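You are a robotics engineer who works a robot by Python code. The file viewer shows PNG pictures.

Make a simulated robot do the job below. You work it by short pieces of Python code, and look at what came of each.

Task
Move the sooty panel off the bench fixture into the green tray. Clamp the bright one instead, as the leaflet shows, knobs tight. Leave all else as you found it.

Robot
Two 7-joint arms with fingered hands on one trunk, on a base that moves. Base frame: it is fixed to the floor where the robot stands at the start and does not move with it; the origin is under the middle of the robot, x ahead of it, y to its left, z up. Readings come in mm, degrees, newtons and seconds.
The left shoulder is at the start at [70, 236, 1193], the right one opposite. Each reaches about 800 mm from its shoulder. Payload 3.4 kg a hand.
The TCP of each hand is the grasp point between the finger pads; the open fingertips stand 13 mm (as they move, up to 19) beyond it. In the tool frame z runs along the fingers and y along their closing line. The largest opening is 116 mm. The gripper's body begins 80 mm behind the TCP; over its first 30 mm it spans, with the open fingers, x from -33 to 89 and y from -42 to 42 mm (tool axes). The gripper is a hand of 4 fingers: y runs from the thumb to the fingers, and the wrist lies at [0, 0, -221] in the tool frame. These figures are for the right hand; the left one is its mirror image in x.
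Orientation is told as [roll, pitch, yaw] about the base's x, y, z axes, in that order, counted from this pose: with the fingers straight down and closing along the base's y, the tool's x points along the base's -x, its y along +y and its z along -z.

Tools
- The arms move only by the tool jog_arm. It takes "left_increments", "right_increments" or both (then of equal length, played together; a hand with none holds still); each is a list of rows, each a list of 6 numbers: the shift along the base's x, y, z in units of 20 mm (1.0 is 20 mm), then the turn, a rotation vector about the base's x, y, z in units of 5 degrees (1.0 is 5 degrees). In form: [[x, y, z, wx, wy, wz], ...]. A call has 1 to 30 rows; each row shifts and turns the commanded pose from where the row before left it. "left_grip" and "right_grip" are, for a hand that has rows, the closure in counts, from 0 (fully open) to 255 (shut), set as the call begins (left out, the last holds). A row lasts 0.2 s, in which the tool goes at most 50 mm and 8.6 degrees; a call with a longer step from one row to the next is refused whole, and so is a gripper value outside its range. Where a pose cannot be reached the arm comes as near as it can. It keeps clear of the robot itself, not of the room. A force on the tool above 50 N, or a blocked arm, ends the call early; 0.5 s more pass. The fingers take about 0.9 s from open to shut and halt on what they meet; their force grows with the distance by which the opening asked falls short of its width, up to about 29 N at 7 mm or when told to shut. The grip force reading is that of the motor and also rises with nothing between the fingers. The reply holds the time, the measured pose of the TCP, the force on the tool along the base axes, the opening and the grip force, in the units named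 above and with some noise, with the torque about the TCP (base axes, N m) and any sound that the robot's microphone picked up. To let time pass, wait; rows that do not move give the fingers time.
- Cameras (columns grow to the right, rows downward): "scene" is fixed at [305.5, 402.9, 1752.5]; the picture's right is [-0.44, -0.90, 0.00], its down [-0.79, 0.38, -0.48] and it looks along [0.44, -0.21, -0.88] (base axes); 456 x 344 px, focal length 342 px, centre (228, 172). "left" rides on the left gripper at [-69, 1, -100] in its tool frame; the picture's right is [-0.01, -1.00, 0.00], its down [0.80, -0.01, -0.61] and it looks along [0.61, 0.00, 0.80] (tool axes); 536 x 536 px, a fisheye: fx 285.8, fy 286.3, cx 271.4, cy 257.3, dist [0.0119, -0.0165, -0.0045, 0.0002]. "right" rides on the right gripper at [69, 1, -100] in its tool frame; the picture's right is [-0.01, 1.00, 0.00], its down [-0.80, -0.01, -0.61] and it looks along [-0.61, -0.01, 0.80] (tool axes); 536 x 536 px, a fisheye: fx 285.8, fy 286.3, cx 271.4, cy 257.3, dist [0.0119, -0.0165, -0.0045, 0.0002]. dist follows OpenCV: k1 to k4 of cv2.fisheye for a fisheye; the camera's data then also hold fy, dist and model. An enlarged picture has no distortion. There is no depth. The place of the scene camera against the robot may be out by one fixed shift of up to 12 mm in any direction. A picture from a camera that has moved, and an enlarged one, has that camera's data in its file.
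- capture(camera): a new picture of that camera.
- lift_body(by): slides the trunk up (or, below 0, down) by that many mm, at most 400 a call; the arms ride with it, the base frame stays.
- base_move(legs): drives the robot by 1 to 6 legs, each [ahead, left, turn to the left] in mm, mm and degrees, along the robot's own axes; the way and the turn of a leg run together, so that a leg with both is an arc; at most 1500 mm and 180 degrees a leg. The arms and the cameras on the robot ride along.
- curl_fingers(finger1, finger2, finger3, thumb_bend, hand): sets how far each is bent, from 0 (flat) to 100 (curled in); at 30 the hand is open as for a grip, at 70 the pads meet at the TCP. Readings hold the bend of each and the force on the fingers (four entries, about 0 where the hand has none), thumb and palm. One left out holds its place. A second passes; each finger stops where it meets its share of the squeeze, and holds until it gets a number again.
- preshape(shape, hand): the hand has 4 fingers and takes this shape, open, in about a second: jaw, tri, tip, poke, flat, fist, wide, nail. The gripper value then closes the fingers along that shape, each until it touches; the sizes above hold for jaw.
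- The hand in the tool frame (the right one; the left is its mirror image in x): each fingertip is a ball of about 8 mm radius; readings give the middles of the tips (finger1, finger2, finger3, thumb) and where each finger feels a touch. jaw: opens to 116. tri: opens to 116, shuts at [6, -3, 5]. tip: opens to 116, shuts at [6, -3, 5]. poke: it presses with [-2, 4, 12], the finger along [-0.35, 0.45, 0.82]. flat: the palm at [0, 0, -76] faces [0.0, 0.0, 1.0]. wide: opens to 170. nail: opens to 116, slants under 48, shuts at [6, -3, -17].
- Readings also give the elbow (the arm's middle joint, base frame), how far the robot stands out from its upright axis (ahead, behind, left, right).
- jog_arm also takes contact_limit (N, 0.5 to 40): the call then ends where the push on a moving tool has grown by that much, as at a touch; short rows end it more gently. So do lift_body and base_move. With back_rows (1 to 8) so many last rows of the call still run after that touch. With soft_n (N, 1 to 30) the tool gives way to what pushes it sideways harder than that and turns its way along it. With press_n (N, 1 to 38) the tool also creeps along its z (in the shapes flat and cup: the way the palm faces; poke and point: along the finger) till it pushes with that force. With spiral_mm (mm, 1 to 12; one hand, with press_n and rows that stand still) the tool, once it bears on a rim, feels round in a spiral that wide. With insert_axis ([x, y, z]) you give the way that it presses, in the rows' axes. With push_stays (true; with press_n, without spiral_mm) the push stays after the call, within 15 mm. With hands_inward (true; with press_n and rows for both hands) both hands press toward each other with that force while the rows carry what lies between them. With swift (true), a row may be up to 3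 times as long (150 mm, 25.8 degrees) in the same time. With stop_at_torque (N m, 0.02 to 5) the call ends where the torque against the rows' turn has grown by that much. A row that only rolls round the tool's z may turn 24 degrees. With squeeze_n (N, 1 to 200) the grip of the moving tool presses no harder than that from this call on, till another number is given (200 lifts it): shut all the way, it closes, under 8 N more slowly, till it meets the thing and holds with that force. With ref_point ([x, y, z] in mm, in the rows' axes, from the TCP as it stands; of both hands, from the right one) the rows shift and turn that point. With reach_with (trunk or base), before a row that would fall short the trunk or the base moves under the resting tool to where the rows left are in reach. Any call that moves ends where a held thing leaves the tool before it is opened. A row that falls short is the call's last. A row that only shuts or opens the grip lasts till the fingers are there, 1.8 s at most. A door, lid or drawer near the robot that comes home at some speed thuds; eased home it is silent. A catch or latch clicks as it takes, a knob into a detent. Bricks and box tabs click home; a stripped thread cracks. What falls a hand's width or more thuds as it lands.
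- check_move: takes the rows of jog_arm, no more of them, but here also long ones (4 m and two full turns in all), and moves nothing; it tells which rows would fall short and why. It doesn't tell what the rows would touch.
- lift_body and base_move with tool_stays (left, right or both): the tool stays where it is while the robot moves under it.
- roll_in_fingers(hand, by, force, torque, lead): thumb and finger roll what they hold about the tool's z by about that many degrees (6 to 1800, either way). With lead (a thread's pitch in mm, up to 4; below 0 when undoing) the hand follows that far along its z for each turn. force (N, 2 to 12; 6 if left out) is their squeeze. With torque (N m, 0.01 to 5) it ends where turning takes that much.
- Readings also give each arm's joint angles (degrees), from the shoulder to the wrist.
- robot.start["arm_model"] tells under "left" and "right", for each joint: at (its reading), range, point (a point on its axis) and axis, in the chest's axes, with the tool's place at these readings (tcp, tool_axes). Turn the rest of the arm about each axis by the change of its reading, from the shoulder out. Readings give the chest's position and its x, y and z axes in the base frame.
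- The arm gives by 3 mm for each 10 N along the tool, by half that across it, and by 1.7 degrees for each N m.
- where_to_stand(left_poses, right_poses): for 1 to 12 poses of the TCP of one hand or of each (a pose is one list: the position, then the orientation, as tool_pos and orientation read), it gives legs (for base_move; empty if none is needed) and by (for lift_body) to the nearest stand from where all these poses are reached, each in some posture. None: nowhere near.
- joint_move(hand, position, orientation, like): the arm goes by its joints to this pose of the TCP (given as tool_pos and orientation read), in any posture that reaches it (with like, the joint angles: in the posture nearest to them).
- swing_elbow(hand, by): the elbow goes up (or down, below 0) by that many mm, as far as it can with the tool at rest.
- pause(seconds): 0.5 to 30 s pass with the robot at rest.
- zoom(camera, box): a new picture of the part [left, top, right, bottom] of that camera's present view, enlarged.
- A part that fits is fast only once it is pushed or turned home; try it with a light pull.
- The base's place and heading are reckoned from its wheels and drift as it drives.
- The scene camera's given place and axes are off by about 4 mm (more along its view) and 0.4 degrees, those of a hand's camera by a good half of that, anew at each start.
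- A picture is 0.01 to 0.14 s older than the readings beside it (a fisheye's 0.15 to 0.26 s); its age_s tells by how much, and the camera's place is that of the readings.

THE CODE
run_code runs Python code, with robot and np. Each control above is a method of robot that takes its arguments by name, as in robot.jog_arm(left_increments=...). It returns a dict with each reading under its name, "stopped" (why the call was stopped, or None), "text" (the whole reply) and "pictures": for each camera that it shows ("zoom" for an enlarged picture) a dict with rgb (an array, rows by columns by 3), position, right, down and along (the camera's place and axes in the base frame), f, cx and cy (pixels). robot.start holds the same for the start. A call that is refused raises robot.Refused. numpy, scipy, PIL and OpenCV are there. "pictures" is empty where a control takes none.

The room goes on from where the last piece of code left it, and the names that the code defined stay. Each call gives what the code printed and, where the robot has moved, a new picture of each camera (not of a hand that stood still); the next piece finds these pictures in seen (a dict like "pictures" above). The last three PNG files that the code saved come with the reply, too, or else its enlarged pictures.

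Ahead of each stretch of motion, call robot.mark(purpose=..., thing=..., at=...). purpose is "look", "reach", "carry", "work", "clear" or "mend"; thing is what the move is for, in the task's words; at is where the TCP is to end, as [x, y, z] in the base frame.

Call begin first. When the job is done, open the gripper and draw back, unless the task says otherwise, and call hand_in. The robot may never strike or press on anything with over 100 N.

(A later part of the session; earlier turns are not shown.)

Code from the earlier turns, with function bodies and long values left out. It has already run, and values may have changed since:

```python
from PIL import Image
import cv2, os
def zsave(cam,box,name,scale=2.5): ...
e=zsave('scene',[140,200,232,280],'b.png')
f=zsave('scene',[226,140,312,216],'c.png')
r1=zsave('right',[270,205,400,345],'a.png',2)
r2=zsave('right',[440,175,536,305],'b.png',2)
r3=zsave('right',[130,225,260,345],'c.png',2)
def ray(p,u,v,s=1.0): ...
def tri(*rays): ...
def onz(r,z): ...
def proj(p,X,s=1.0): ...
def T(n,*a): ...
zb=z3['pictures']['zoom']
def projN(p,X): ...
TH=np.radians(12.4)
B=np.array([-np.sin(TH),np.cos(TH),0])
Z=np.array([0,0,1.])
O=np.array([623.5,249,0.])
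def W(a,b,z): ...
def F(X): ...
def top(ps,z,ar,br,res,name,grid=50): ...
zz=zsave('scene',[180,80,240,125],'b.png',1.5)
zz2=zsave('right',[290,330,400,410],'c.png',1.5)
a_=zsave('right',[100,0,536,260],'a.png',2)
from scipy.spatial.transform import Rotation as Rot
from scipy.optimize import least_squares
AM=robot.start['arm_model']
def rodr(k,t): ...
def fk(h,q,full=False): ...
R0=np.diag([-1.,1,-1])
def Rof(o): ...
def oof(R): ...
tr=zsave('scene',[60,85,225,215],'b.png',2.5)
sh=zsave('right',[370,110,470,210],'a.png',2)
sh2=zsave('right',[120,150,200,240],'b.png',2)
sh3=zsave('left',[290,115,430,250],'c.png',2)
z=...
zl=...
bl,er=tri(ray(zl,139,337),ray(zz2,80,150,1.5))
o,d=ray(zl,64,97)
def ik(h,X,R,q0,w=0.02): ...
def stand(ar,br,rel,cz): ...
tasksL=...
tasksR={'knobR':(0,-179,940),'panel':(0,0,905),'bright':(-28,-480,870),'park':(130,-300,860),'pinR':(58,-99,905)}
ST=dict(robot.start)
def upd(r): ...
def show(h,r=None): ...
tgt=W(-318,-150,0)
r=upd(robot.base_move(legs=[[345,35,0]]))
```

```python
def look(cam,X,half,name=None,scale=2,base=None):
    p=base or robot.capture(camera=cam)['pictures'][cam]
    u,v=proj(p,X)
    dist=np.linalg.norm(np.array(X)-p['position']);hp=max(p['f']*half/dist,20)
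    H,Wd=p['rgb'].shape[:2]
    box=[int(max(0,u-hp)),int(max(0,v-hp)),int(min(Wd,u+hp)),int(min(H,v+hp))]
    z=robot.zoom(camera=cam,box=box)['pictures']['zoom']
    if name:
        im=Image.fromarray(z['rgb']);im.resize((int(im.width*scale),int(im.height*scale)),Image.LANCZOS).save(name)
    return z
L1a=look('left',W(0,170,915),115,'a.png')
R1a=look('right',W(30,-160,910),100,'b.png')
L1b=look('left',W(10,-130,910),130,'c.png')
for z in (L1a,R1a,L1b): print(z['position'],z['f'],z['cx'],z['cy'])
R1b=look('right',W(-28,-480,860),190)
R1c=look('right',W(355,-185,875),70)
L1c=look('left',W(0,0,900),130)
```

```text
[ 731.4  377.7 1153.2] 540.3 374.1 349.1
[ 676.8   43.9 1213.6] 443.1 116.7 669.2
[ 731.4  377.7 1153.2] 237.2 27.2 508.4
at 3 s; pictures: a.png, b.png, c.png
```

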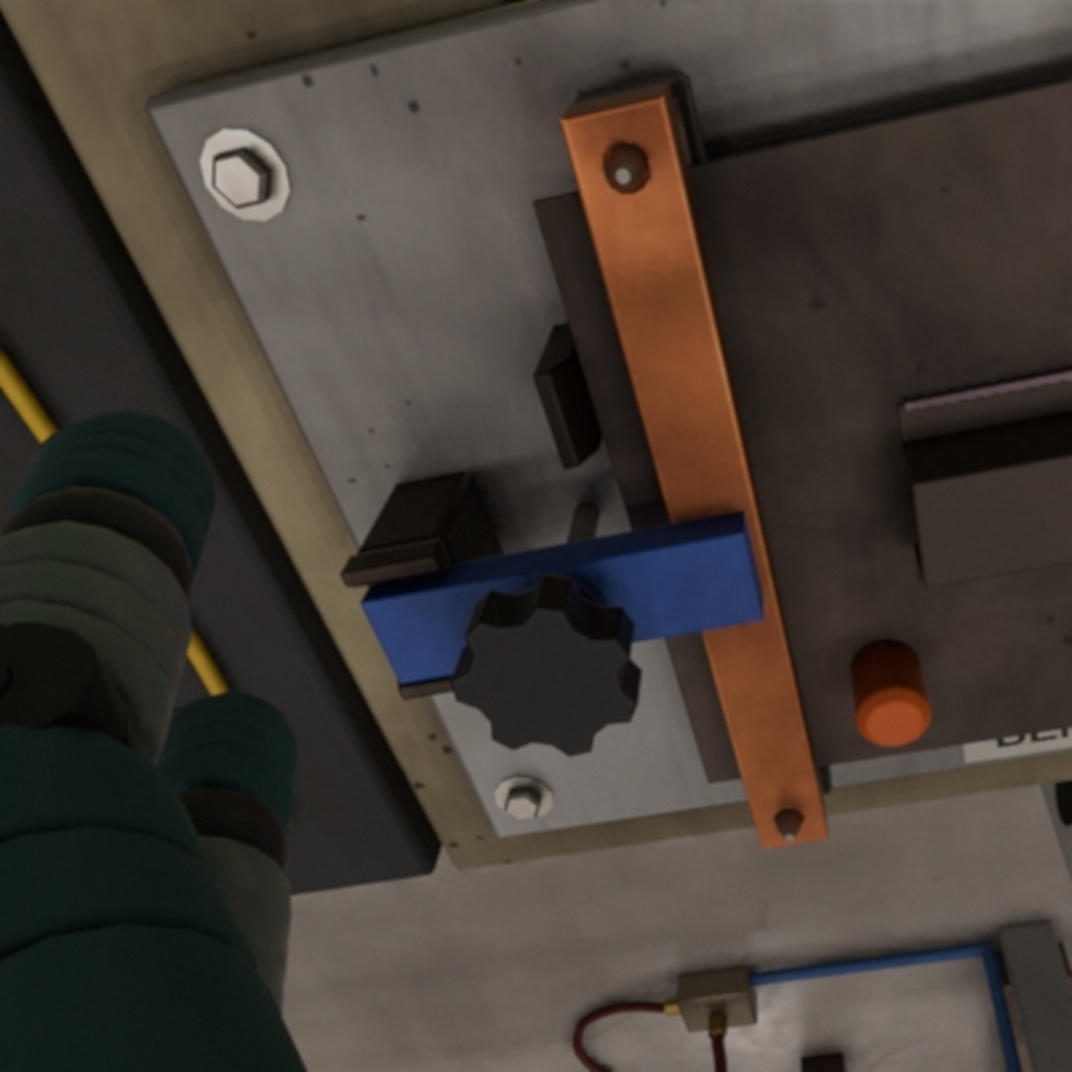

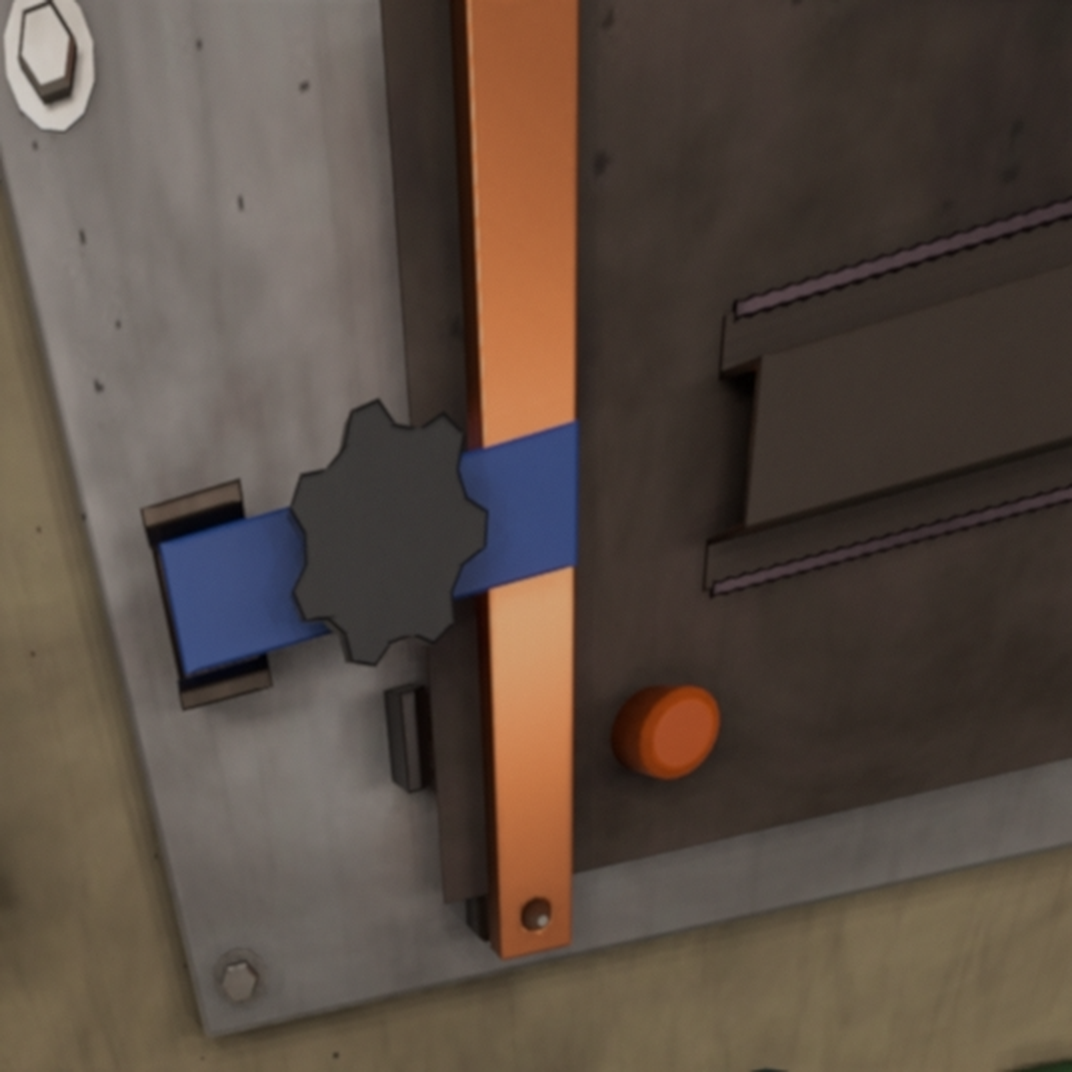

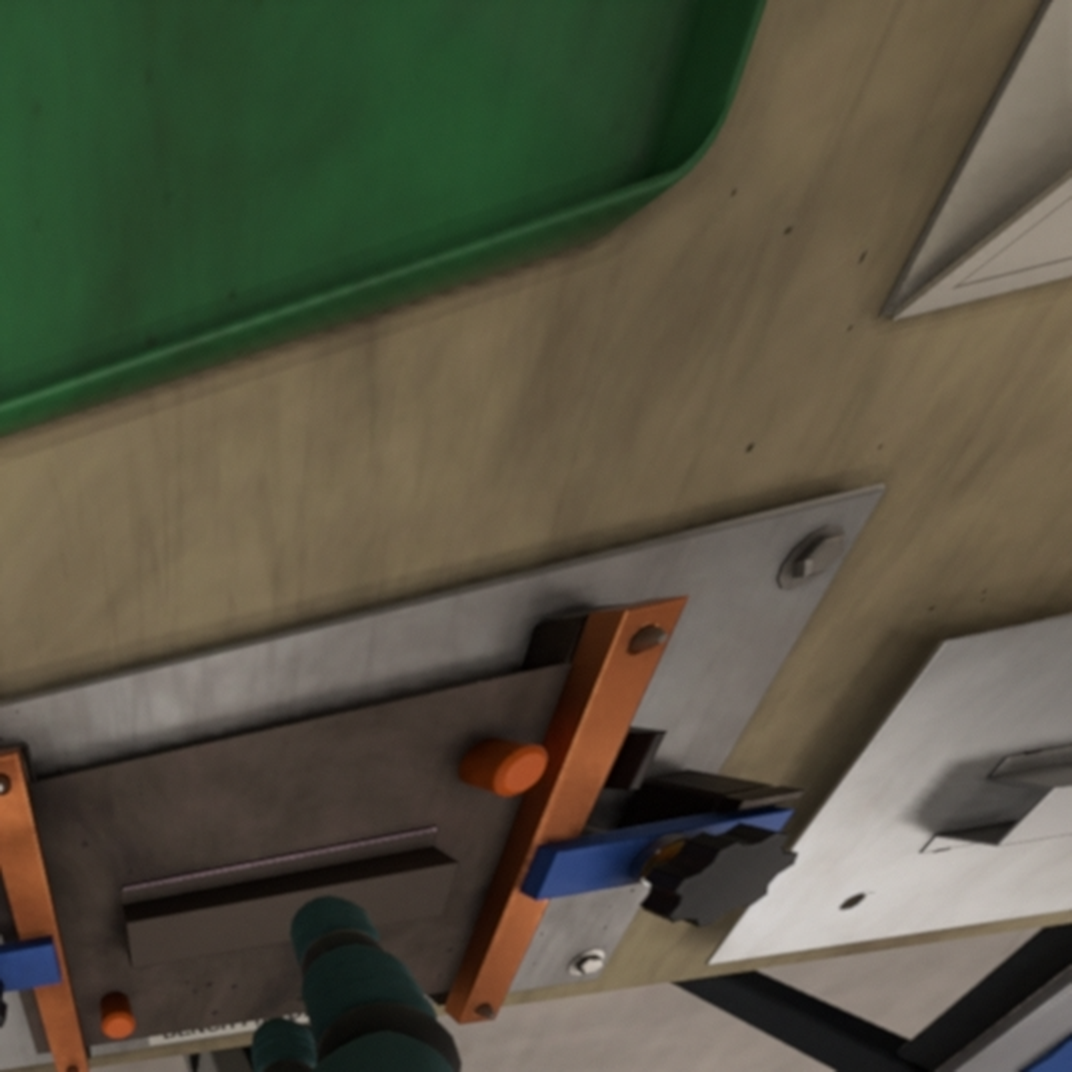

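```python
OBS=[]  # (pic, camera key, epoch, feature, u, v)
def add(p,cam,ep,s,**k):
    for n,(u,v) in k.items(): OBS.append((p,cam,ep,n,u/s,v/s))
add(L1a,'left',1,2,dow_fL=(623,175),dow_nL=(791,835),barO_fL=(563,120),barI_fL=(667,95),barO_nL=(763,848),barI_nL=(829,840),bolt_fL=(239,178),bolt_nL=(523,803),pin_nL=(895,717),knob_cL=(547,679),
    bluO_fL=(364,604),bluI_fL=(746,534),bluI_nL=(763,620),bluO_nL=(400,686),pan_fL=(535,201),pan_nL=(708,783),hat_fL=(914,484),hat_nL=(926,585),plate_fL=(148,105),plate_nL=(499,836))
add(R1a,'right',1,2,dow_fR=(542,920),barI_fR=(571,946),barO_fR=(503,958),pin_fR=(684,728),knob_cR=(390,540),bolt_fR=(240,981),bolt_nR=(44,45),bluI_nR=(579,421),bluI_fR=(577,566),bluO_nR=(160,544),bluO_fR=(186,677),pan_fR=(444,904),hat_nR=(760,357),hat_fR=(747,524))
add(L1b,'left',1,2,dow_fR=(662,634),dow_nR=(490,1012),pin_fR=(525,768),bolt_fR=(825,551),bolt_nR=(590,962),barO_fR=(687,597),barI_fR=(624,610),barI_nR=(464,1023),barO_nR=(495,1019),bluI_fR=(554,866),bluI_nR=(535,899),bluO_fR=(795,812),hat_fR=(458,861))
add(r1,'right',0,2,dow_nR=(565,323),dow_fR=(620,963),pin_fR=(779,836),knob_cR=(420,848),bolt_nR=(32,243),bolt_fR=(212,893),barI_nR=(613,237),barO_nR=(491,259),barI_fR=(661,959),barO_fR=(570,970),bluI_nR=(636,652),bluI_fR=(642,738),bluO_nR=(156,730),bluO_fR=(176,808),pan_nR=(412,294),hat_nR=(840,592),hat_fR=(843,695),plate_fR=(161,927))
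add(r2,'right',0,2,dow_nL=(630,404),pin_nL=(397,580),barI_nL=(560,354),barO_nL=(669,336),bluI_nL=(467,700),bluI_fL=(435,777),bluO_nL=(917,634),bolt_fL=(578,828),plate_nL=(1039,98))
add(f,'scene',0,2.5,dow_nR=(822,712),dow_fR=(294,162),pin_fR=(284,346),knob_cR=(696,259),bolt_nR=(1104,588),bolt_fR=(542,35),barI_nR=(812,790),barO_nR=(883,736),barI_fR=(231,173),barO_fR=(296,127),bluI_nR=(560,474),bluI_fR=(489,402),bluO_nR=(864,252),bluO_fR=(792,181),pan_nR=(864,679),pan_fR=(378,175),hat_nR=(428,590),hat_fR=(349,503))
add(e,'scene',0,2.5,dow_nL=(815,728),dow_fL=(339,100),pin_nL=(839,483),knob_cL=(395,468),barI_nL=(888,745),barO_nL=(810,808),barI_fL=(355,55),barO_fL=(282,106),bluI_nL=(627,418),bluI_fL=(560,333),bluO_nL=(260,686),bluO_fL=(196,599),bolt_fL=(14,370),pan_fL=(282,214),pan_nL=(720,803),hat_fL=(708,228),hat_nL=(782,320))
KIND={'dow':(98,136,917),'barO':(109,147,909),'barI':(109,125,909),'bolt':(107,235,870),'pin':(58,99,918),'knob':(0,179,951),'bluO':(13,229,920),'bluI':(13,128,920),'pan':(91,161,894),'hat':(14,85,915),'plate':(124,252,860)}
FREE={}
def feat(n,K,pose,free):
    if n in free: return free[n]
    k,s=n.split('_');a,b,z=K[k]
    a=a*{'f':1,'n':-1,'c':0}[s[0]];b=b*(1 if s[1]=='L' else -1)
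    c,sn=np.cos(pose[2]),np.sin(pose[2])
    return np.array([pose[0]+a*c-b*sn,pose[1]+a*sn+b*c,z])
CORR={c:np.zeros(6) for c in('left','right','scene')}
def corr(p,c6,extra=None):
    M=np.array([p['right'],p['down'],p['along']]).T
    U,_,Vt=np.linalg.svd(M);M=U@Vt
    q=dict(p);pos=np.array(p['position'])+M@c6[:3]
    M2=M@Rot.from_rotvec(np.radians(c6[3:])).as_matrix()
    if extra is not None:
        pos=pos+extra[:3];M2=Rot.from_rotvec(np.radians(extra[3:])).as_matrix()@M2
    q['position']=pos;q['right'],q['down'],q['along']=M2.T
    return q
def drift(q,dr):
    Rz=rodr(Z,np.radians(dr[2]));c=np.array([340,35,0.]);q=dict(q)
    q['position']=c+Rz@(q['position']-c)+np.array([dr[0],dr[1],0])
    for k in('right','down','along'): q[k]=Rz@q[k]
    return q
def bundle(verbose=True):
    global FIT,CORR,DR,KF,FREEF,PEX
    ks=list(KIND);fr=list(FREE)
    poses=[]
    for o in OBS:
        key=(o[1],tuple(o[0]['position']))
        if key not in poses: poses.append(key)
    x0=np.r_[O[0],O[1],TH,np.array([KIND[k] for k in ks],float).ravel(),np.zeros(18),np.zeros(3),np.zeros(6*len(poses)),np.array([FREE[k] for k in fr],float).ravel()]
    def unpack(x):
        i=3;K={k:x[i+3*j:i+3*j+3] for j,k in enumerate(ks)};i+=3*len(ks)
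        C={c:x[i+6*j:i+6*j+6] for j,c in enumerate(('left','right','scene'))};i+=18
        dr=x[i:i+3];i+=3
        E={k:x[i+6*j:i+6*j+6] for j,k in enumerate(poses)};i+=6*len(poses)
        Fr={k:x[i+3*j:i+3*j+3] for j,k in enumerate(fr)}
        return x[:3],K,C,dr,E,Fr
    def res(x,det=False):
        pose,K,C,dr,E,Fr=unpack(x);out=[];cache={}
        for p,cam,ep,n,u,v in OBS:
            if id(p) not in cache:
                q=corr(p,C[cam],E[(cam,tuple(p['position']))])
                cache[id(p)]=drift(q,dr) if ep==0 else q
            q=cache[id(p)];X=feat(n,K,pose,Fr)
            o,d=ray(q,u,v);w=X-o;w=w-d*(w@d)
            out.append(w/(0.9 if n.startswith(('blu','knob')) else 0.5))
        if det: return out
        pri=[C['left']/[2.2,2.2,2.2,.22,.22,.22],C['right']/[2.2,2.2,2.2,.22,.22,.22],C['scene']/[8,8,10,.4,.4,.4],dr/[8,8,1]]
        pri+=[E[k]/[.6,.6,.6,.08,.08,.08] for k in poses]+[(K[k]-KIND[k])/20 for k in ks]+[(Fr[k]-FREE[k])/50 for k in fr]
        return np.concatenate(out+pri)
    s=least_squares(res,x0,loss='soft_l1')
    FIT,KF,CORR,DR,PEX,FREEF=unpack(s.x)
    if verbose:
        print('pose',FIT[:2],np.degrees(FIT[2]).round(2));print({k:v.round(1).tolist() for k,v in KF.items()})
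        print({k:v.round(2).tolist() for k,v in CORR.items()},'drift',DR)
        rr=res(s.x,True);nn=np.array([np.linalg.norm(w) for w in rr]);print('rms',np.sqrt((nn**2).mean()))
        for o,w in zip(OBS,nn):
            if w>2.5: print('  ',o[1],o[2],o[3],round(w,1))
bundle()
```

```text
pose [618.  249.1] 12.4
{'dow': [95.3, 134.8, 917.4], 'barO': [106.4, 145.4, 909.8], 'barI': [106.5, 123.8, 909.8], 'bolt': [104.9, 231.8, 872.3], 'pin': [55.1, 98.1, 919.3], 'knob': [-0.0, 176.6, 952.4], 'bluO': [12.7, 226.2, 922.5], 'bluI': [12.8, 126.8, 921.9], 'pan': [89.9, 159.6, 893.2], 'hat': [14.6, 84.5, 916.4], 'plate': [123.0, 248.2, 866.8]}
{'left': [-0.17, 1.11, -1.72, -0.07, 0.12, 0.1], 'right': [-0.35, -0.79, 1.41, 0.01, 0.09, 0.01], 'scene': [-1.3, 8.59, 9.75, -0.21, 0.27, 0.04]} drift [ 2.   0.8 -0.1]
rms 1.3042653719512056
   right 1 pin_fR 3.1
   left 1 dow_nR 3.5
   left 1 barI_nR 4.5
   left 1 bluI_fR 7.7
at 3 s; pictures: none, as the robot has not moved
```

```python
O=np.array([FIT[0],FIT[1],0.]);TH=FIT[2];A=np.array([np.cos(TH),np.sin(TH),0]);B=np.array([-np.sin(TH),np.cos(TH),0]);YF=np.degrees(TH)
def cc(p,cam,ep=1):
    q=corr(p,CORR[cam]);return drift(q,DR) if ep==0 else q
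X,er=tri(ray(cc(zz,'scene',0),241,278,1.5),ray(cc(zz2,'right',0),316,443,1.5));print('hole1',F(X),er)
X,er=tri(ray(cc(zz,'scene',0),365,205,1.5),ray(cc(zz2,'right',0),203,457,1.5));print('hole2',F(X),er)
X,er=tri(ray(cc(zz,'scene',0),220,418,1.5),ray(cc(zz2,'right',0),359,347,1.5));print('holder bottom',F(X),er)
for n,p1,p2 in (('B near L',(178,314),(738,165)),('B far L',(41,186),(986,757)),('B hole L',(195.5,252),(515,355)),('B hat near L',(179,203),(508,577)),('B hat far L',(157,182),(562,671))):
    X,er=tri(ray(cc(zb,'scene',0),*p1),ray(cc(r3,'right',0),*p2,2));print(n,F(X),er)
Image.fromarray(R1b['rgb']).resize((1072,1072),Image.LANCZOS).save('a.png')
Image.fromarray(R1c['rgb']).resize((1072,1072),Image.LANCZOS).save('b.png')
def chest():
    return np.array(ST['chest position']),np.array(ST['chest axes']).T
def ikw(h,X,R,q0=None,dz=0,w=0.02):
    c,Rc=chest();c=c+dz*Z
    q,e=ik(h,Rc.T@(np.array(X)-c),Rc.T@R,q0 if q0 is not None else ST[h+'_joint angles'],w)
    _,_,pts,_=fk(h,q,True)
    return q,e,c+Rc@pts[3],c+Rc@pts[5]
print('shoulders',F(chest()[0]+chest()[1]@[67,234,0]),F(chest()[0]+chest()[1]@[67,-238,0]))
for h,ts in (('left',[(0,177,950,-90),(0,177,990,-90),(0,135,910,-168),(0,0,905,-78),(0,0,975,-78),(170,220,870,-90),(170,-90,865,-78)]),('right',[(0,-177,950,12),(0,0,905,102),(0,0,975,102),(-28,-480,870,102),(-28,-480,975,102),(120,-530,865,102)])):
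    for a,b,z_,yw in ts:
        q,e_,el,wr=ikw(h,W(a,b,z_),Rof([0,0,yw]),dz=157);print(h,(a,b,z_,yw),q,round(e_,1),F(el))
```

```text
hole1 [ 345.3 -162.8  878.9] [0.1 0.1]
hole2 [ 344.4 -206.3  879.8] [0.3 0.3]
holder bottom [ 326.6 -139.6  852.9] [0.2 0.2]
B near L [-119.5 -309.2  873.6] [0.2 0.2]
B far L [  60.7 -309.9  872.2] [0. 0.]
B hole L [ -84.5 -371.4  873. ] [0.3 0.3]
B hat near L [ -42.6 -385.6  893.9] [0. 0.]
B hat far L [ -13.6 -385.4  895.3] [0.5 0.5]
shoulders [-204.5   68.9 1192.4] [-303.1 -392.7 1193. ]
left (0, 177, 950, -90) [-11.5 108.8 -40.7 131.2  65.6 -39.   47.3] 0.0 [-114.2  321.1 1414.6]
left (0, 177, 990, -90) [-56.6  52.5  34.6 136.3  56.6 -86.5  19.3] 0.0 [-269.5  315.2 1245.6]
left (0, 135, 910, -168) [-22.8  88.7 -26.4 127.9  53.7 -54.2 -28.3] 0.0 [-131.1  333.  1322.6]
left (0, 0, 905, -78) [  4.1  55.5 -46.8 126.9  38.2 -84.2  67.7] 0.0 [-128.4  271.4 1179.5]
left (0, 0, 975, -78) [  7.   59.3 -40.6 137.4  46.8 -93.4  70.9] 0.0 [-117.2  281.4 1198. ]
left (170, 220, 870, -90) [ 10.3  59.4 -28.9  80.1  61.5 -70.4   5.4] 0.0 [-105.7  281.9 1205.9]
left (170, -90, 865, -78) [ 34.5  26.1 -55.8  78.1  42.7 -82.3  51.6] 0.0 [ -28.6  133.  1148.1]
right (0, -177, 950, 12) [ 61.6  11.6 -96.5 100.9  60.2 -84.1  -9.2] 0.0 [ -74.7 -469.1 1216.8]
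right (0, 0, 905, 102) [  43.7  -23.   -90.1   59.9   43.9  -83.3 -106.6] 13.3 [-112.4 -296.9 1176. ]
right (0, 0, 975, 102) [  54.4  -23.   -90.1   68.2   54.4  -89.7 -100.7] 7.9 [ -83.6 -303.1 1210. ]
right (-28, -480, 870, 102) [  63.5   60.4 -108.5  107.7   60.7  -56.4 -133.1] 0.0 [-214.7 -640.8 1271. ]
right (-28, -480, 975, 102) [  66.    71.1  -94.5  123.    67.8  -72.  -135.8] 0.0 [-252.3 -658.3 1300.7]
right (120, -530, 865, 102) [  59.    39.6  -89.6   65.4   75.2  -62.7 -162.4] 0.0 [-142.6 -582.5 1232.1]
at 3 s; pictures: a.png, b.png
```

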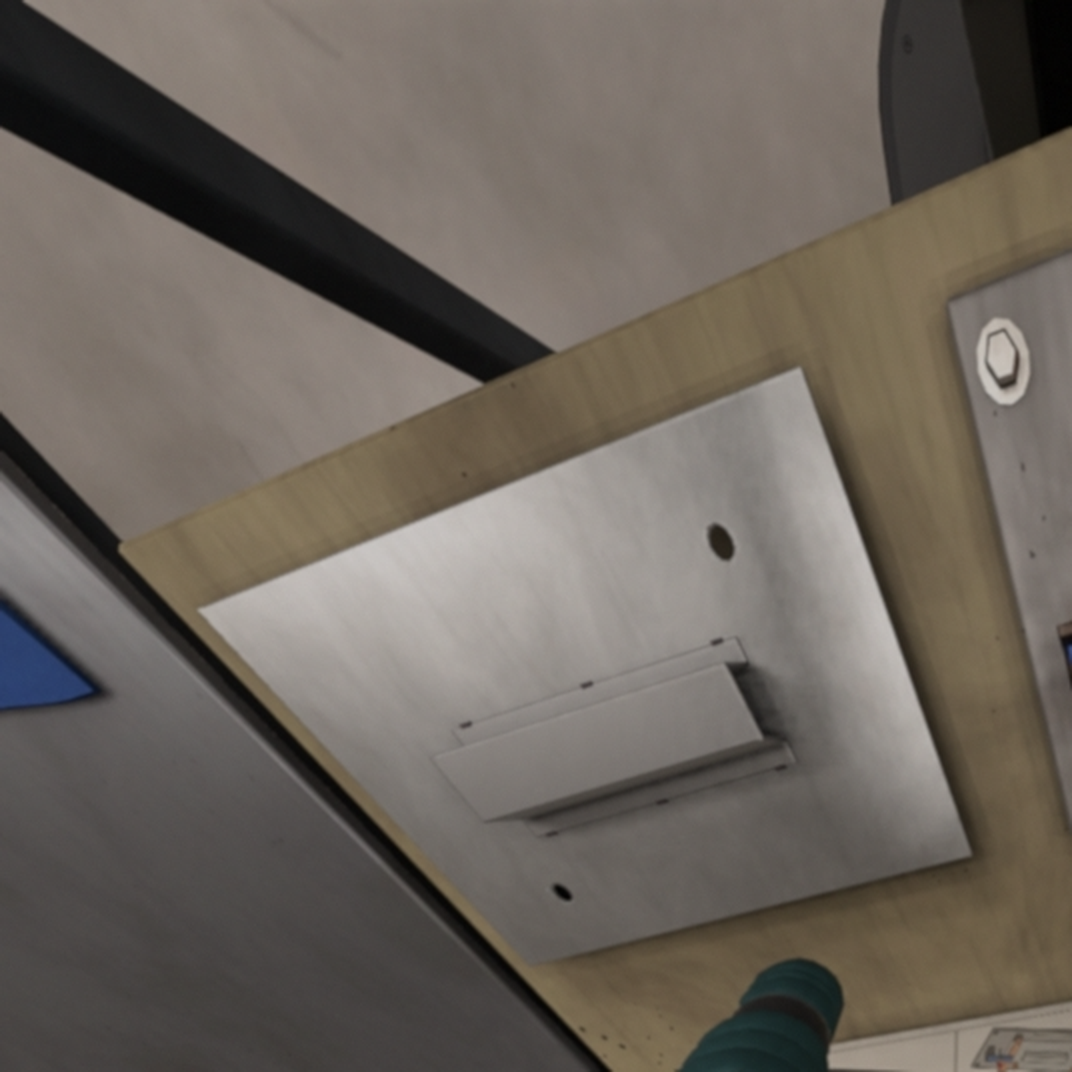

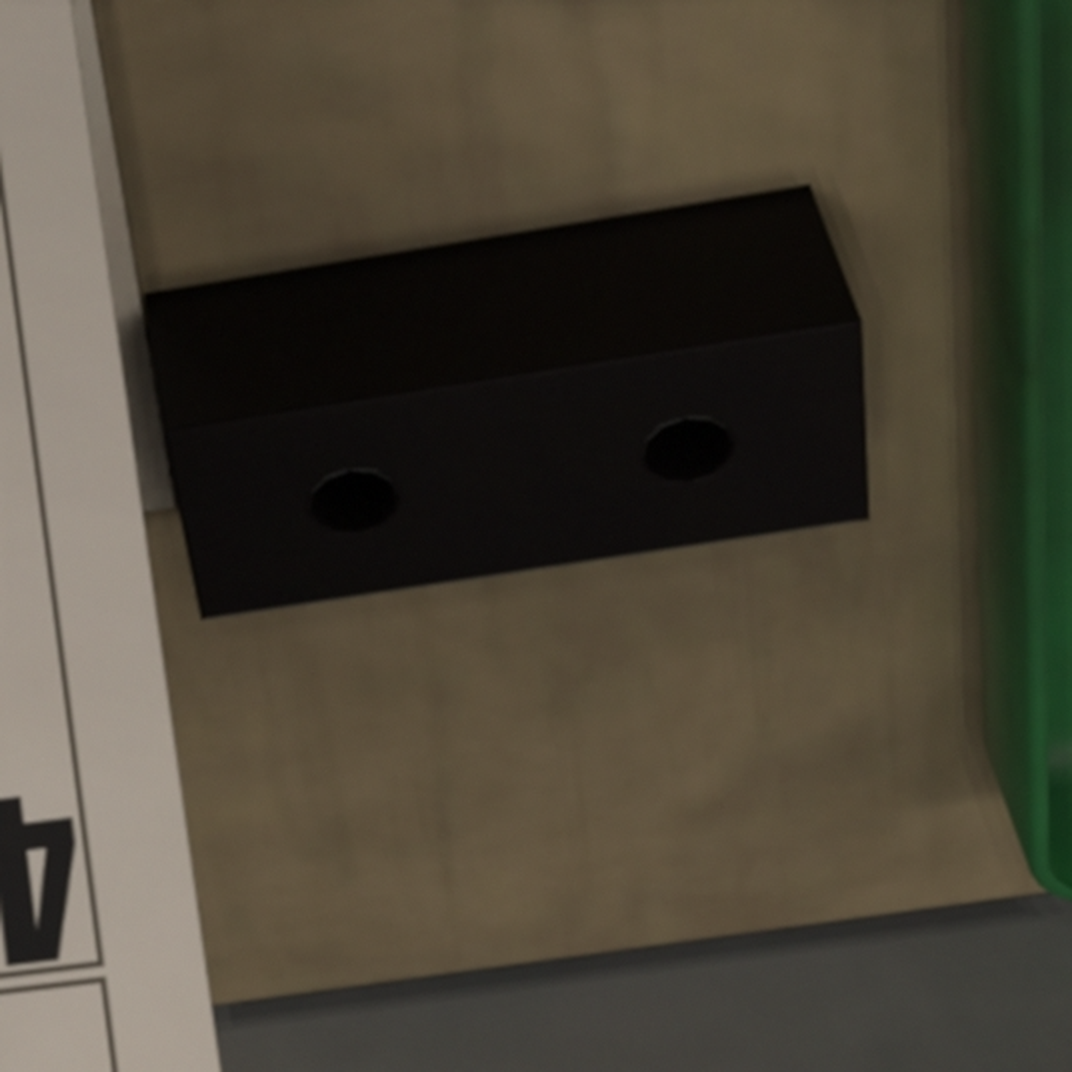

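```python
def rows_to(P0,R0_,P1,R1_,n=1):
    dp=(np.array(P1)-np.array(P0))/20/n;dw=np.degrees(Rot.from_matrix(R1_@R0_.T).as_rotvec())/5/n
    return [list(map(float,np.r_[dp,dw]))]*n
def cur(h): return np.array(ST[h+'_tool_pos'],float),Rof(ST[h+'_orientation'])
def leanR(az,tilt):
    # left hand: wrist leans toward azimuth az (fixture frame), camera on the upper side
    yaw=YF+az-180
    return rodr(Z,np.radians(yaw))@rodr(np.array([0,1.,0]),np.radians(-tilt))@R0
Rl=leanR(115,35);print('tool z',F(O+Rl[:,2]*100),'cam',F(O+Rl@[-69,0,-100]))
def chk(h,poses,off):
    p,R=cur(h);rows=[]
    for X,R1 in poses:
        X=np.array(X)+off
        rows+=rows_to(p,R,X,R1);p,R=X,R1
    r=robot.check_move(**{h+'_increments':rows});print(h,r['text'][:600])
Y=lambda y:Rof([0,0,y])
off=np.array([0,-55,-190.])
chk('left',[(W(0,177,1050),Y(-100)),(W(0,177,950),Y(-200)),(W(0,177,950),Y(-260)),(W(0,177,990),Y(-120)),(W(0,177,950),Y(10)),(W(170,220,870),Y(-78)),(W(0,135,910),Y(-168)),(W(170,-90,865),Y(-78))],off)
chk('right',[(W(0,-177,950),Y(-120)),(W(0,-177,950),Y(0)),(W(0,-177,950),Y(150)),(W(0,-135,910),Y(12)),(W(120,-530,865),Y(-78)),(W(0,-280,870),Y(-78))],off)
off=np.array([0,-55,-97.])
chk('left',[(W(-55,98,910),leanR(70,35)),(W(-55,98,960),leanR(70,35)),(W(345,-163,940),leanR(115,35)),(W(345,-206,895),leanR(115,35)),(W(55,-98,910),leanR(115,35)),(W(0,0,908),Y(-78)),(W(0,0,955),Y(-78)),(W(325,63,870),Y(-78))],off)
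chk('right',[(W(-30,-470,890),Y(102)),(W(-30,-470,980),Y(102)),(W(0,0,980),Y(102)),(W(0,0,905),Y(102))],off)
```

```text
tool z [ 24.2 -52.  -81.9] cam [ -0.4   0.8 121.5]
left left hand would fall short: row 1, 2 (row 1: joint 4 at its end (1 is at the shoulder); short by 88.0 mm and 41.0 degrees; another posture of the arm reaches the last pose; with reach_with the robot looks for a place from which the rows are in reach)
left fingertips at the last pose, as now bent (base frame): [[870.0, 137.0, 671.0], [863.0, 174.0, 671.0], [733.0, 146.0, 670.0], [741.0, 109.0, 671.0]]
right every row is in reach
right fingertips at the last pose, as now bent (base frame): [[738.0, -48.0, 676.0], [746.0, -86.0, 676.0], [617.0, -113.0, 676.0], [609.0, -76.0, 676.0]]
left left hand would fall short: row 1 (row 1: joint 4 at its end (1 is at the shoulder); short by 208.0 mm and 74.0 degrees; another posture of the arm reaches the last pose; with reach_with the robot looks for a place from which the rows are in reach)
left fingertips at the last pose, as now bent (base frame): [[989.0, 319.0, 769.0], [981.0, 356.0, 769.0], [852.0, 329.0, 768.0], [860.0, 292.0, 769.0]]
right every row is in reach
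right fingertips at the last pose, as now bent (base frame): [[557.0, 160.0, 804.0], [549.0, 198.0, 804.0], [678.0, 225.0, 804.0], [686.0, 188.0, 804.0]]
at 3 s; pictures: scene
```

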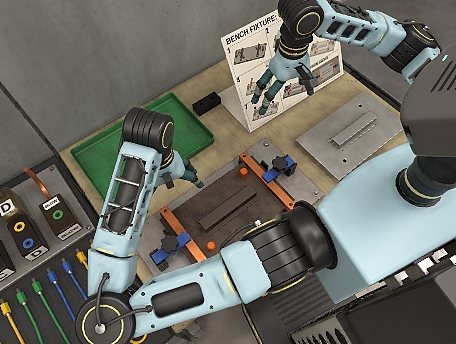

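```python
robot.mark(purpose='reach',thing='bench fixture',at=[663,432,1053])
r=upd(robot.base_move(legs=[[5,55,0]]))
print(r['robot x, y, heading'],r['stopped'])
r=upd(robot.lift_body(by=190,tool_stays='both'))
print(r['text'])
show('left');show('right')
```

```text
[335.6, 90.4, 0.4] None
t: 8.4
left_tool_pos: [668.5, 433.7, 1053.4]
left_orientation: [-0.2, 0.1, 0.2]
left_contact_force: [0.9, -0.1, -0.5]
left_ft_torque: [-0.02, -0.03, 0.03]
left_width: 116.1
left_grasp_force: 0.1
left_shape: jaw
left_bend: [30.0, 30.0, 30.0, 30.0]
left_finger forces: [0.1, 0.0, 0.0, 0.0, 0.0, 0.0]
left_fingertips: [[-19.1, 65.7, 4.7], [19.3, 66.3, 5.6], [18.6, -66.5, 4.4], [-19.3, -67.0, 4.4]]
left_joint angles: [-17.9, 61.8, 5.5, 129.9, 60.5, -96.7, 122.3]
left_elbow: [397.1, 572.6, 1253.5]
right_tool_pos: [752.9, 98.7, 1111.9]
right_orientation: [-0.2, 0.0, 0.1]
right_contact_force: [0.0, 0.4, 0.2]
right_ft_torque: [0.02, 0.02, -0.02]
right_width: 115.9
right_grasp_force: 0.0
right_shape: jaw
right_bend: [30.0, 30.0, 30.0, 30.0]
right_finger forces: [0.1, 0.0, 0.0, 0.1, 0.1, 0.0]
right_fingertips: [[19.0, 66.2, 4.8], [-18.8, 66.2, 4.9], [-19.2, -66.2, 5.3], [18.9, -66.0, 4.6]]
right_joint angles: [72.0, 16.9, -79.9, 99.2, 73.6, -97.2, -10.3]
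right_elbow: [668.7, -191.6, 1305.1]
trunk travel left (down, up): [-890.0, 50.0]
robot x, y, heading: [335.6, 90.5, 0.4]
stands out: [453.0, 263.0, 557.0, 345.0]
chest position: [343.2, 94.2, 1382.6]
chest axes: [[1.0, 0.0035, -0.0021], [-0.0035, 1.0, -0.0012], [0.0021, 0.0012, 1.0]]
left t 8.4 F [  88.9  169.4 1053.4] ori [-0.2, 0.1, 0.2] force [0.9, -0.1, -0.5] tq [-0.02, -0.03, 0.03] w 116.1 gf 0.1 stop None
right t 8.4 F [  99.4 -175.9 1111.9] ori [-0.2, 0.0, 0.1] force [0.0, 0.4, 0.2] tq [0.02, 0.02, -0.02] w 115.9 gf 0.0 stop None
at 8 s; pictures: scene, right, left
```

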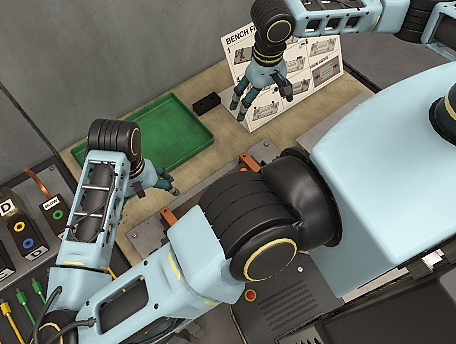

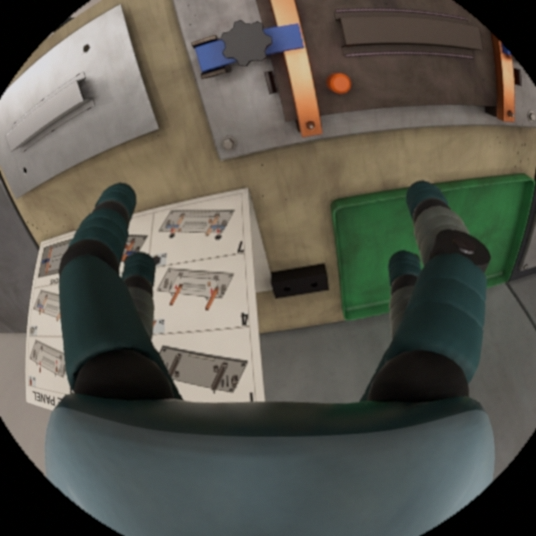

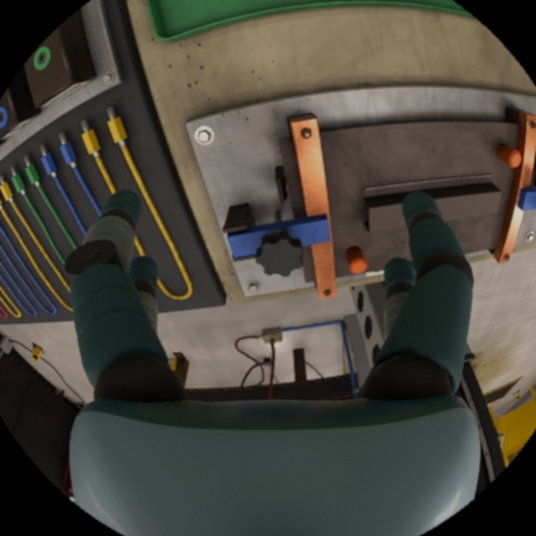

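```python
for i in range(3):
    r=robot.capture(camera='left');print(r['pictures']['left']['position'],r['pictures']['left']['along'].round(4).tolist(),[k for k in r.keys()])
def virt(z,X,half,n=1000,up=None):
    pos=np.array(z['position']);al=np.array(X)-pos;dist=np.linalg.norm(al);al/=dist
    if up is None: up=A if abs(al[2])>0.75 else Z
    rt=np.cross(al,up);rt/=np.linalg.norm(rt);dn=np.cross(al,rt)
    fv=n/2*dist/half
    uu,vv=np.meshgrid(np.arange(n)+.5-n/2,np.arange(n)+.5-n/2)
    D=pos+(al+uu[...,None]/fv*rt+vv[...,None]/fv*dn)*100
    u,v=projN(z,D)
    im=cv2.remap(z['rgb'],(u-.5).astype(np.float32),(v-.5).astype(np.float32),cv2.INTER_CUBIC)
    return im
def gam(im,g=0.7): return (255*(im/255.)**g).astype(np.uint8)
def topv(p,z,a0,b0,half,name=None,n=1000,g=0.7,grid=10,halfb=None):
    res=2*half/n;hb=halfb or half
    aa=a0+half-(np.arange(n)+.5)*res;bb=b0+hb-(np.arange(int(2*hb/res))+.5)*res
    X=O+aa[:,None,None]*A+bb[None,:,None]*B+z*Z
    u,v=projN(p,X)
    out=gam(cv2.remap(p['rgb'],(u-.5).astype(np.float32),(v-.5).astype(np.float32),cv2.INTER_CUBIC),g)
    if grid:
        ov=out.copy()
        for a in np.arange(np.ceil((a0-half)/grid)*grid,a0+half,grid):
            r=int((a0+half-a)/res);cv2.line(ov,(0,r),(out.shape[1],r),(255,255,0),1);cv2.putText(out,str(int(a)),(2,r-2),0,0.45,(0,255,255),1)
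        for b in np.arange(np.ceil((b0-hb)/grid)*grid,b0+hb,grid):
            c=int((b0+hb-b)/res);cv2.line(ov,(c,0),(c,out.shape[0]),(255,255,0),1);cv2.putText(out,str(int(b)),(c+2,12),0,0.45,(0,255,255),1)
        out=cv2.addWeighted(out,0.8,ov,0.2,0)
    if name: Image.fromarray(out).save(name)
    return out
L2a=look('left',W(0,170,915),115,'a.png')
L2k=look('left',W(0,177,950),40)
R2a=look('right',W(30,-160,910),100,'b.png')
R2k=look('right',W(0,-177,950),40)
i1=topv(cc(L2k,'left'),952.4,0,177,35,n=700);i2=topv(cc(R2k,'right'),952.4,0,-177,35,n=700)
Image.fromarray(np.hstack([i1,i2])).save('c.png')
```

```text
[ 738.4  433.2 1153.4] [-0.6089, -0.0101, -0.7932] ['stopped', 'text', 'taken', 'pictures']
[ 738.4  433.2 1153.4] [-0.6089, -0.0101, -0.7932] ['stopped', 'text', 'taken', 'pictures']
[ 738.4  433.2 1153.4] [-0.6089, -0.0101, -0.7932] ['stopped', 'text', 'taken', 'pictures']
at 8 s; pictures: a.png, b.png, c.png
```

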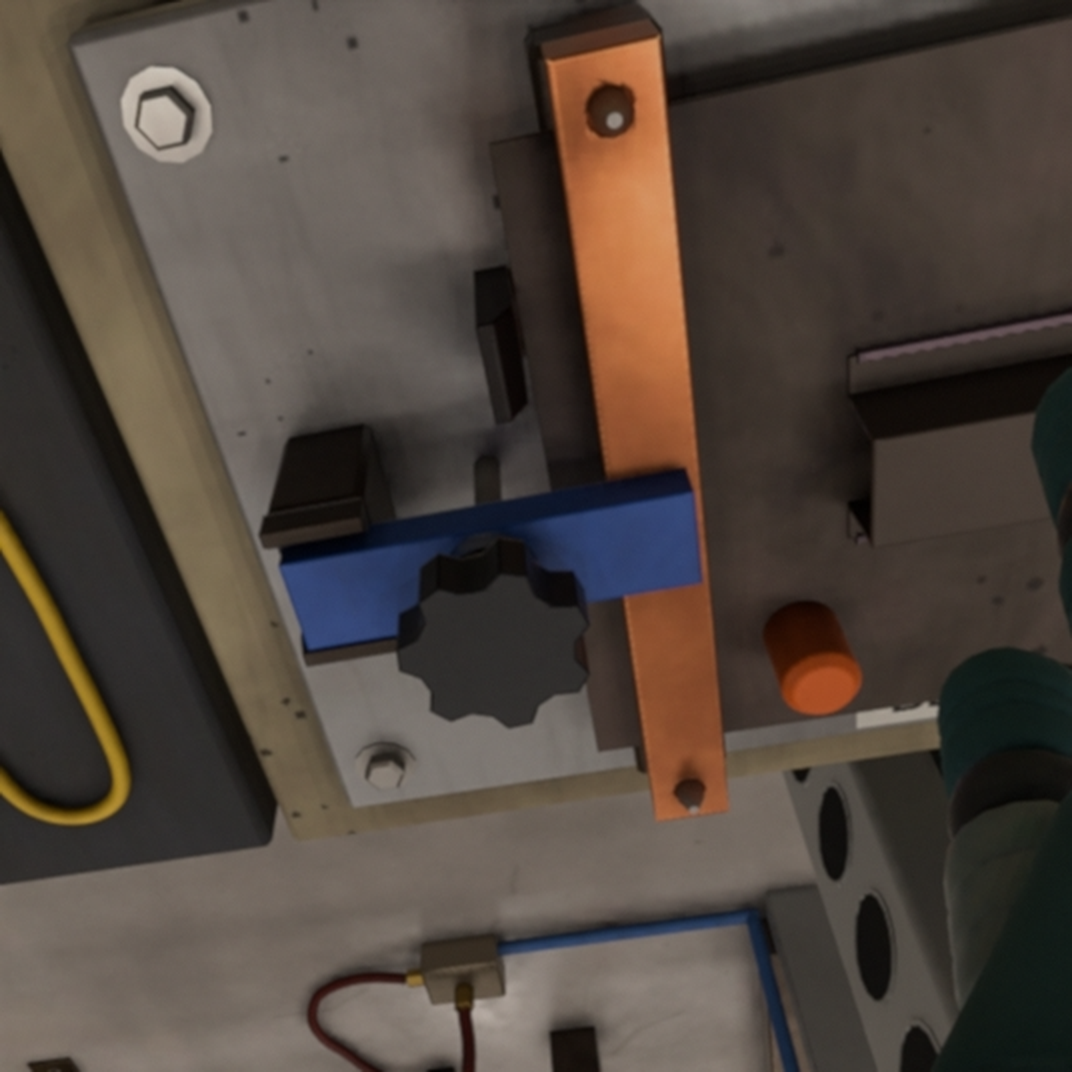

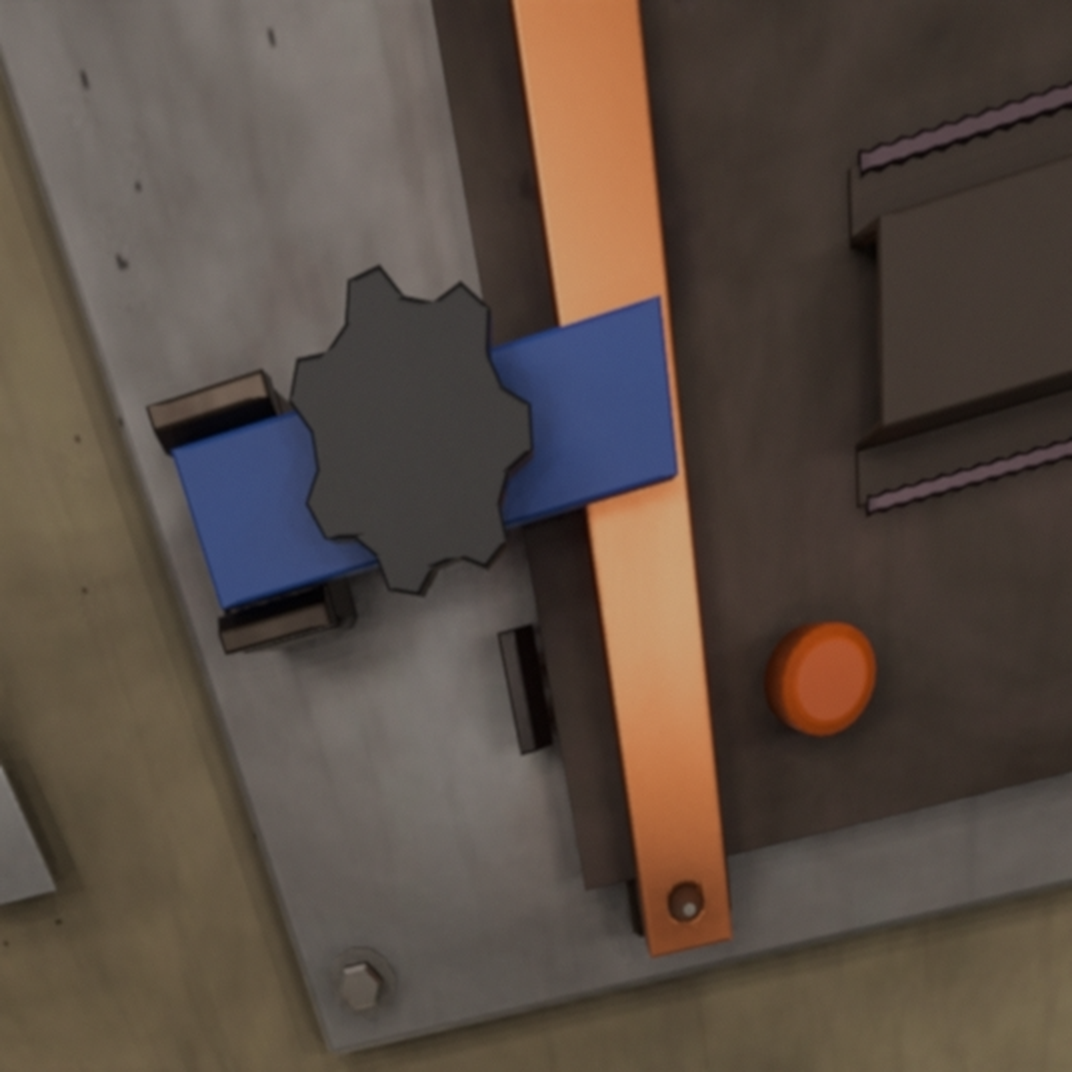

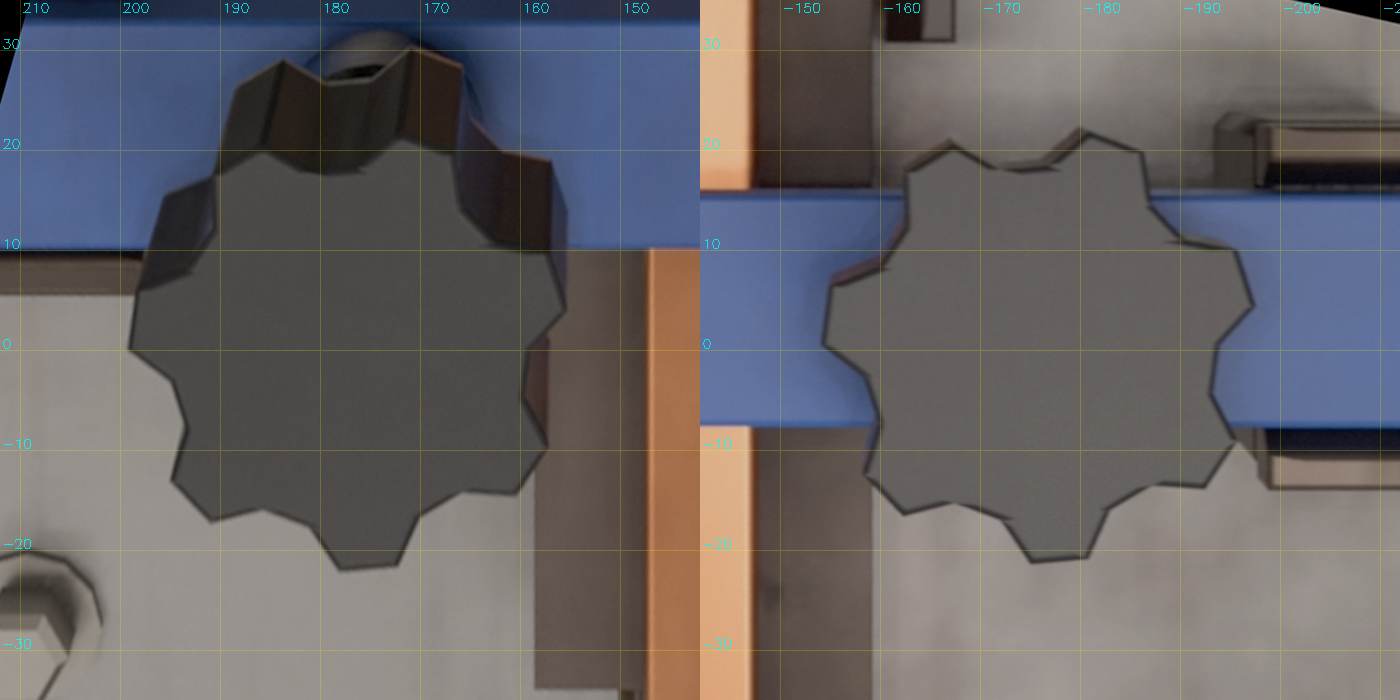

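```python
from scipy.ndimage import uniform_filter1d
CMD={h:cur(h) for h in('left','right')}
def path(p0,R0_,wps,T=0.3):
    # wps: list of (pos,R,speed mm/s[,deg/s])
    dt=0.02;Ps=[np.array(p0,float)];Qs=[Rot.from_matrix(R0_).as_quat()];p,R=np.array(p0,float),R0_
    for w in wps:
        p1,R1,v=np.array(w[0],float),w[1],w[2];wv=w[3] if len(w)>3 else 40
        if R1 is None: R1=R
        rv=Rot.from_matrix(R1@R.T).as_rotvec()
        n=max(1,int(np.ceil(max(np.linalg.norm(p1-p)/v,np.degrees(np.linalg.norm(rv))/wv)/dt)))
        for i in range(1,n+1):
            Ps.append(p+(p1-p)*i/n);q=(Rot.from_rotvec(rv*i/n)*Rot.from_matrix(R)).as_quat()
            Qs.append(q if q@Qs[-1]>0 else -q)
        p,R=p1,R1
    k=int(T/dt)//2*2+1;pad=k//2
    Ps=np.array([Ps[0]]*pad+Ps+[Ps[-1]]*pad);Qs=np.array([Qs[0]]*pad+Qs+[Qs[-1]]*pad)
    Ps=uniform_filter1d(Ps,k,axis=0,mode='nearest');Qs=uniform_filter1d(Qs,k,axis=0,mode='nearest')
    n=int(np.ceil((len(Ps)-1)/10));idx=np.linspace(0,len(Ps)-1,n+1)
    ar=np.arange(len(Ps));Pi=np.stack([np.interp(idx,ar,Ps[:,j]) for j in range(3)],1);Qi=np.stack([np.interp(idx,ar,Qs[:,j]) for j in range(4)],1)
    Rs=Rot.from_quat(Qi)
    return [list(map(float,np.r_[(Pi[i+1]-Pi[i])/20,np.degrees((Rs[i+1]*Rs[i].inv()).as_rotvec())/5])) for i in range(n)]
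LAST={}
def jog(h,rows,grip=None,quiet=False,**kw):
    a={h+'_increments':[list(map(float,r)) for r in rows]}
    if grip is not None: a[h+'_grip']=int(round(grip))
    r=upd(robot.jog_arm(**a,**kw));LAST['r']=r
    p,R=CMD[h]
    for w in rows:
        p=p+np.array(w[:3])*20;R=Rot.from_rotvec(np.radians(np.array(w[3:])*5)).as_matrix()@R
    CMD[h]=(p,R)
    if r['stopped'] or any(k in kw for k in('press_n','soft_n','ref_point')): CMD[h]=cur(h)
    extra=[l for l in r['text'].split('\n') if not l.startswith(('left_','right_','t:','trunk travel','robot x','stands out','chest '))]
    if not quiet: show(h)
    if extra: print('   >>',' | '.join(extra))
    return r
def go(h,wps,grip=None,still=0,frm='meas',quiet=False,T=0.3,**kw):
    p,R=cur(h) if frm=='meas' else CMD[h]
    rows=path(p,R,wps,T)+[[0]*6]*still
    while rows:
        n=30 if len(rows)<=30 or len(rows)>=36 else len(rows)-6
        r=jog(h,rows[:n],grip,quiet=quiet or len(rows)>n,**kw);rows=rows[n:];grip=None
        if r['stopped']: break
    return r
def dry(h,wps):
    p,R=cur(h);rows=path(p,R,wps)
    k=int(np.ceil(len(rows)/30))
    if k>1:
        rr=[]
        for i in range(0,len(rows),k):
            g=np.array(rows[i:i+k]);Rg=Rot.identity()
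            for w in g: Rg=Rot.from_rotvec(np.radians(w[3:]*5))*Rg
            rr.append(list(map(float,np.r_[g[:,:3].sum(0),np.degrees(Rg.as_rotvec())/5])))
        rows=rr
    print(robot.check_move(**{h+'_increments':rows})['text'].split('\n')[0])
def cnt(w): return float(np.clip(255*(1-w/116.),0,255))
def tips(h): return np.array(ST[h+'_fingertips'])
wp=[(W(0,177,1000),Y(YF-90),120)]
dry('left',wp)
robot.mark(purpose='reach',thing='left knob',at=list(W(0,177,950)))
r=upd(robot.preshape(shape='tip',hand='left'));print(r['left_fingertips'],r['left_width'],r['left_bend'])
go('left',wp,grip=cnt(62))
print(ST['left_fingertips'],ST['left_joint angles'],F(CMD['left'][0]))
```

```text
every row is in reach
[[-19.1, 65.7, 4.7], [19.3, 66.3, 5.6], [18.6, -66.5, 4.4], [-19.3, -67.0, 4.4]] 116.1 [30.0, 30.0, 30.0, 30.0]
left t 12.9 F [   0.2  173.3 1000.5] ori [0.0, -0.2, -77.4] force [0.4, 0.0, 0.1] tq [0.01, -0.04, -0.01] w 61.2 gf 0.1 stop None
   >> left joints allow a turn about the tool's z of: [220.0, -180.0]
[[-19.1, 39.5, 5.3], [19.2, 38.8, 5.3], [18.9, -39.5, 5.0], [-19.0, -38.8, 5.6]] [-53.2, 60.1, 18.8, 140.7, 49.2, -81.5, 47.5] [  0.  177.  999.7]
at 13 s; pictures: scene, left
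```

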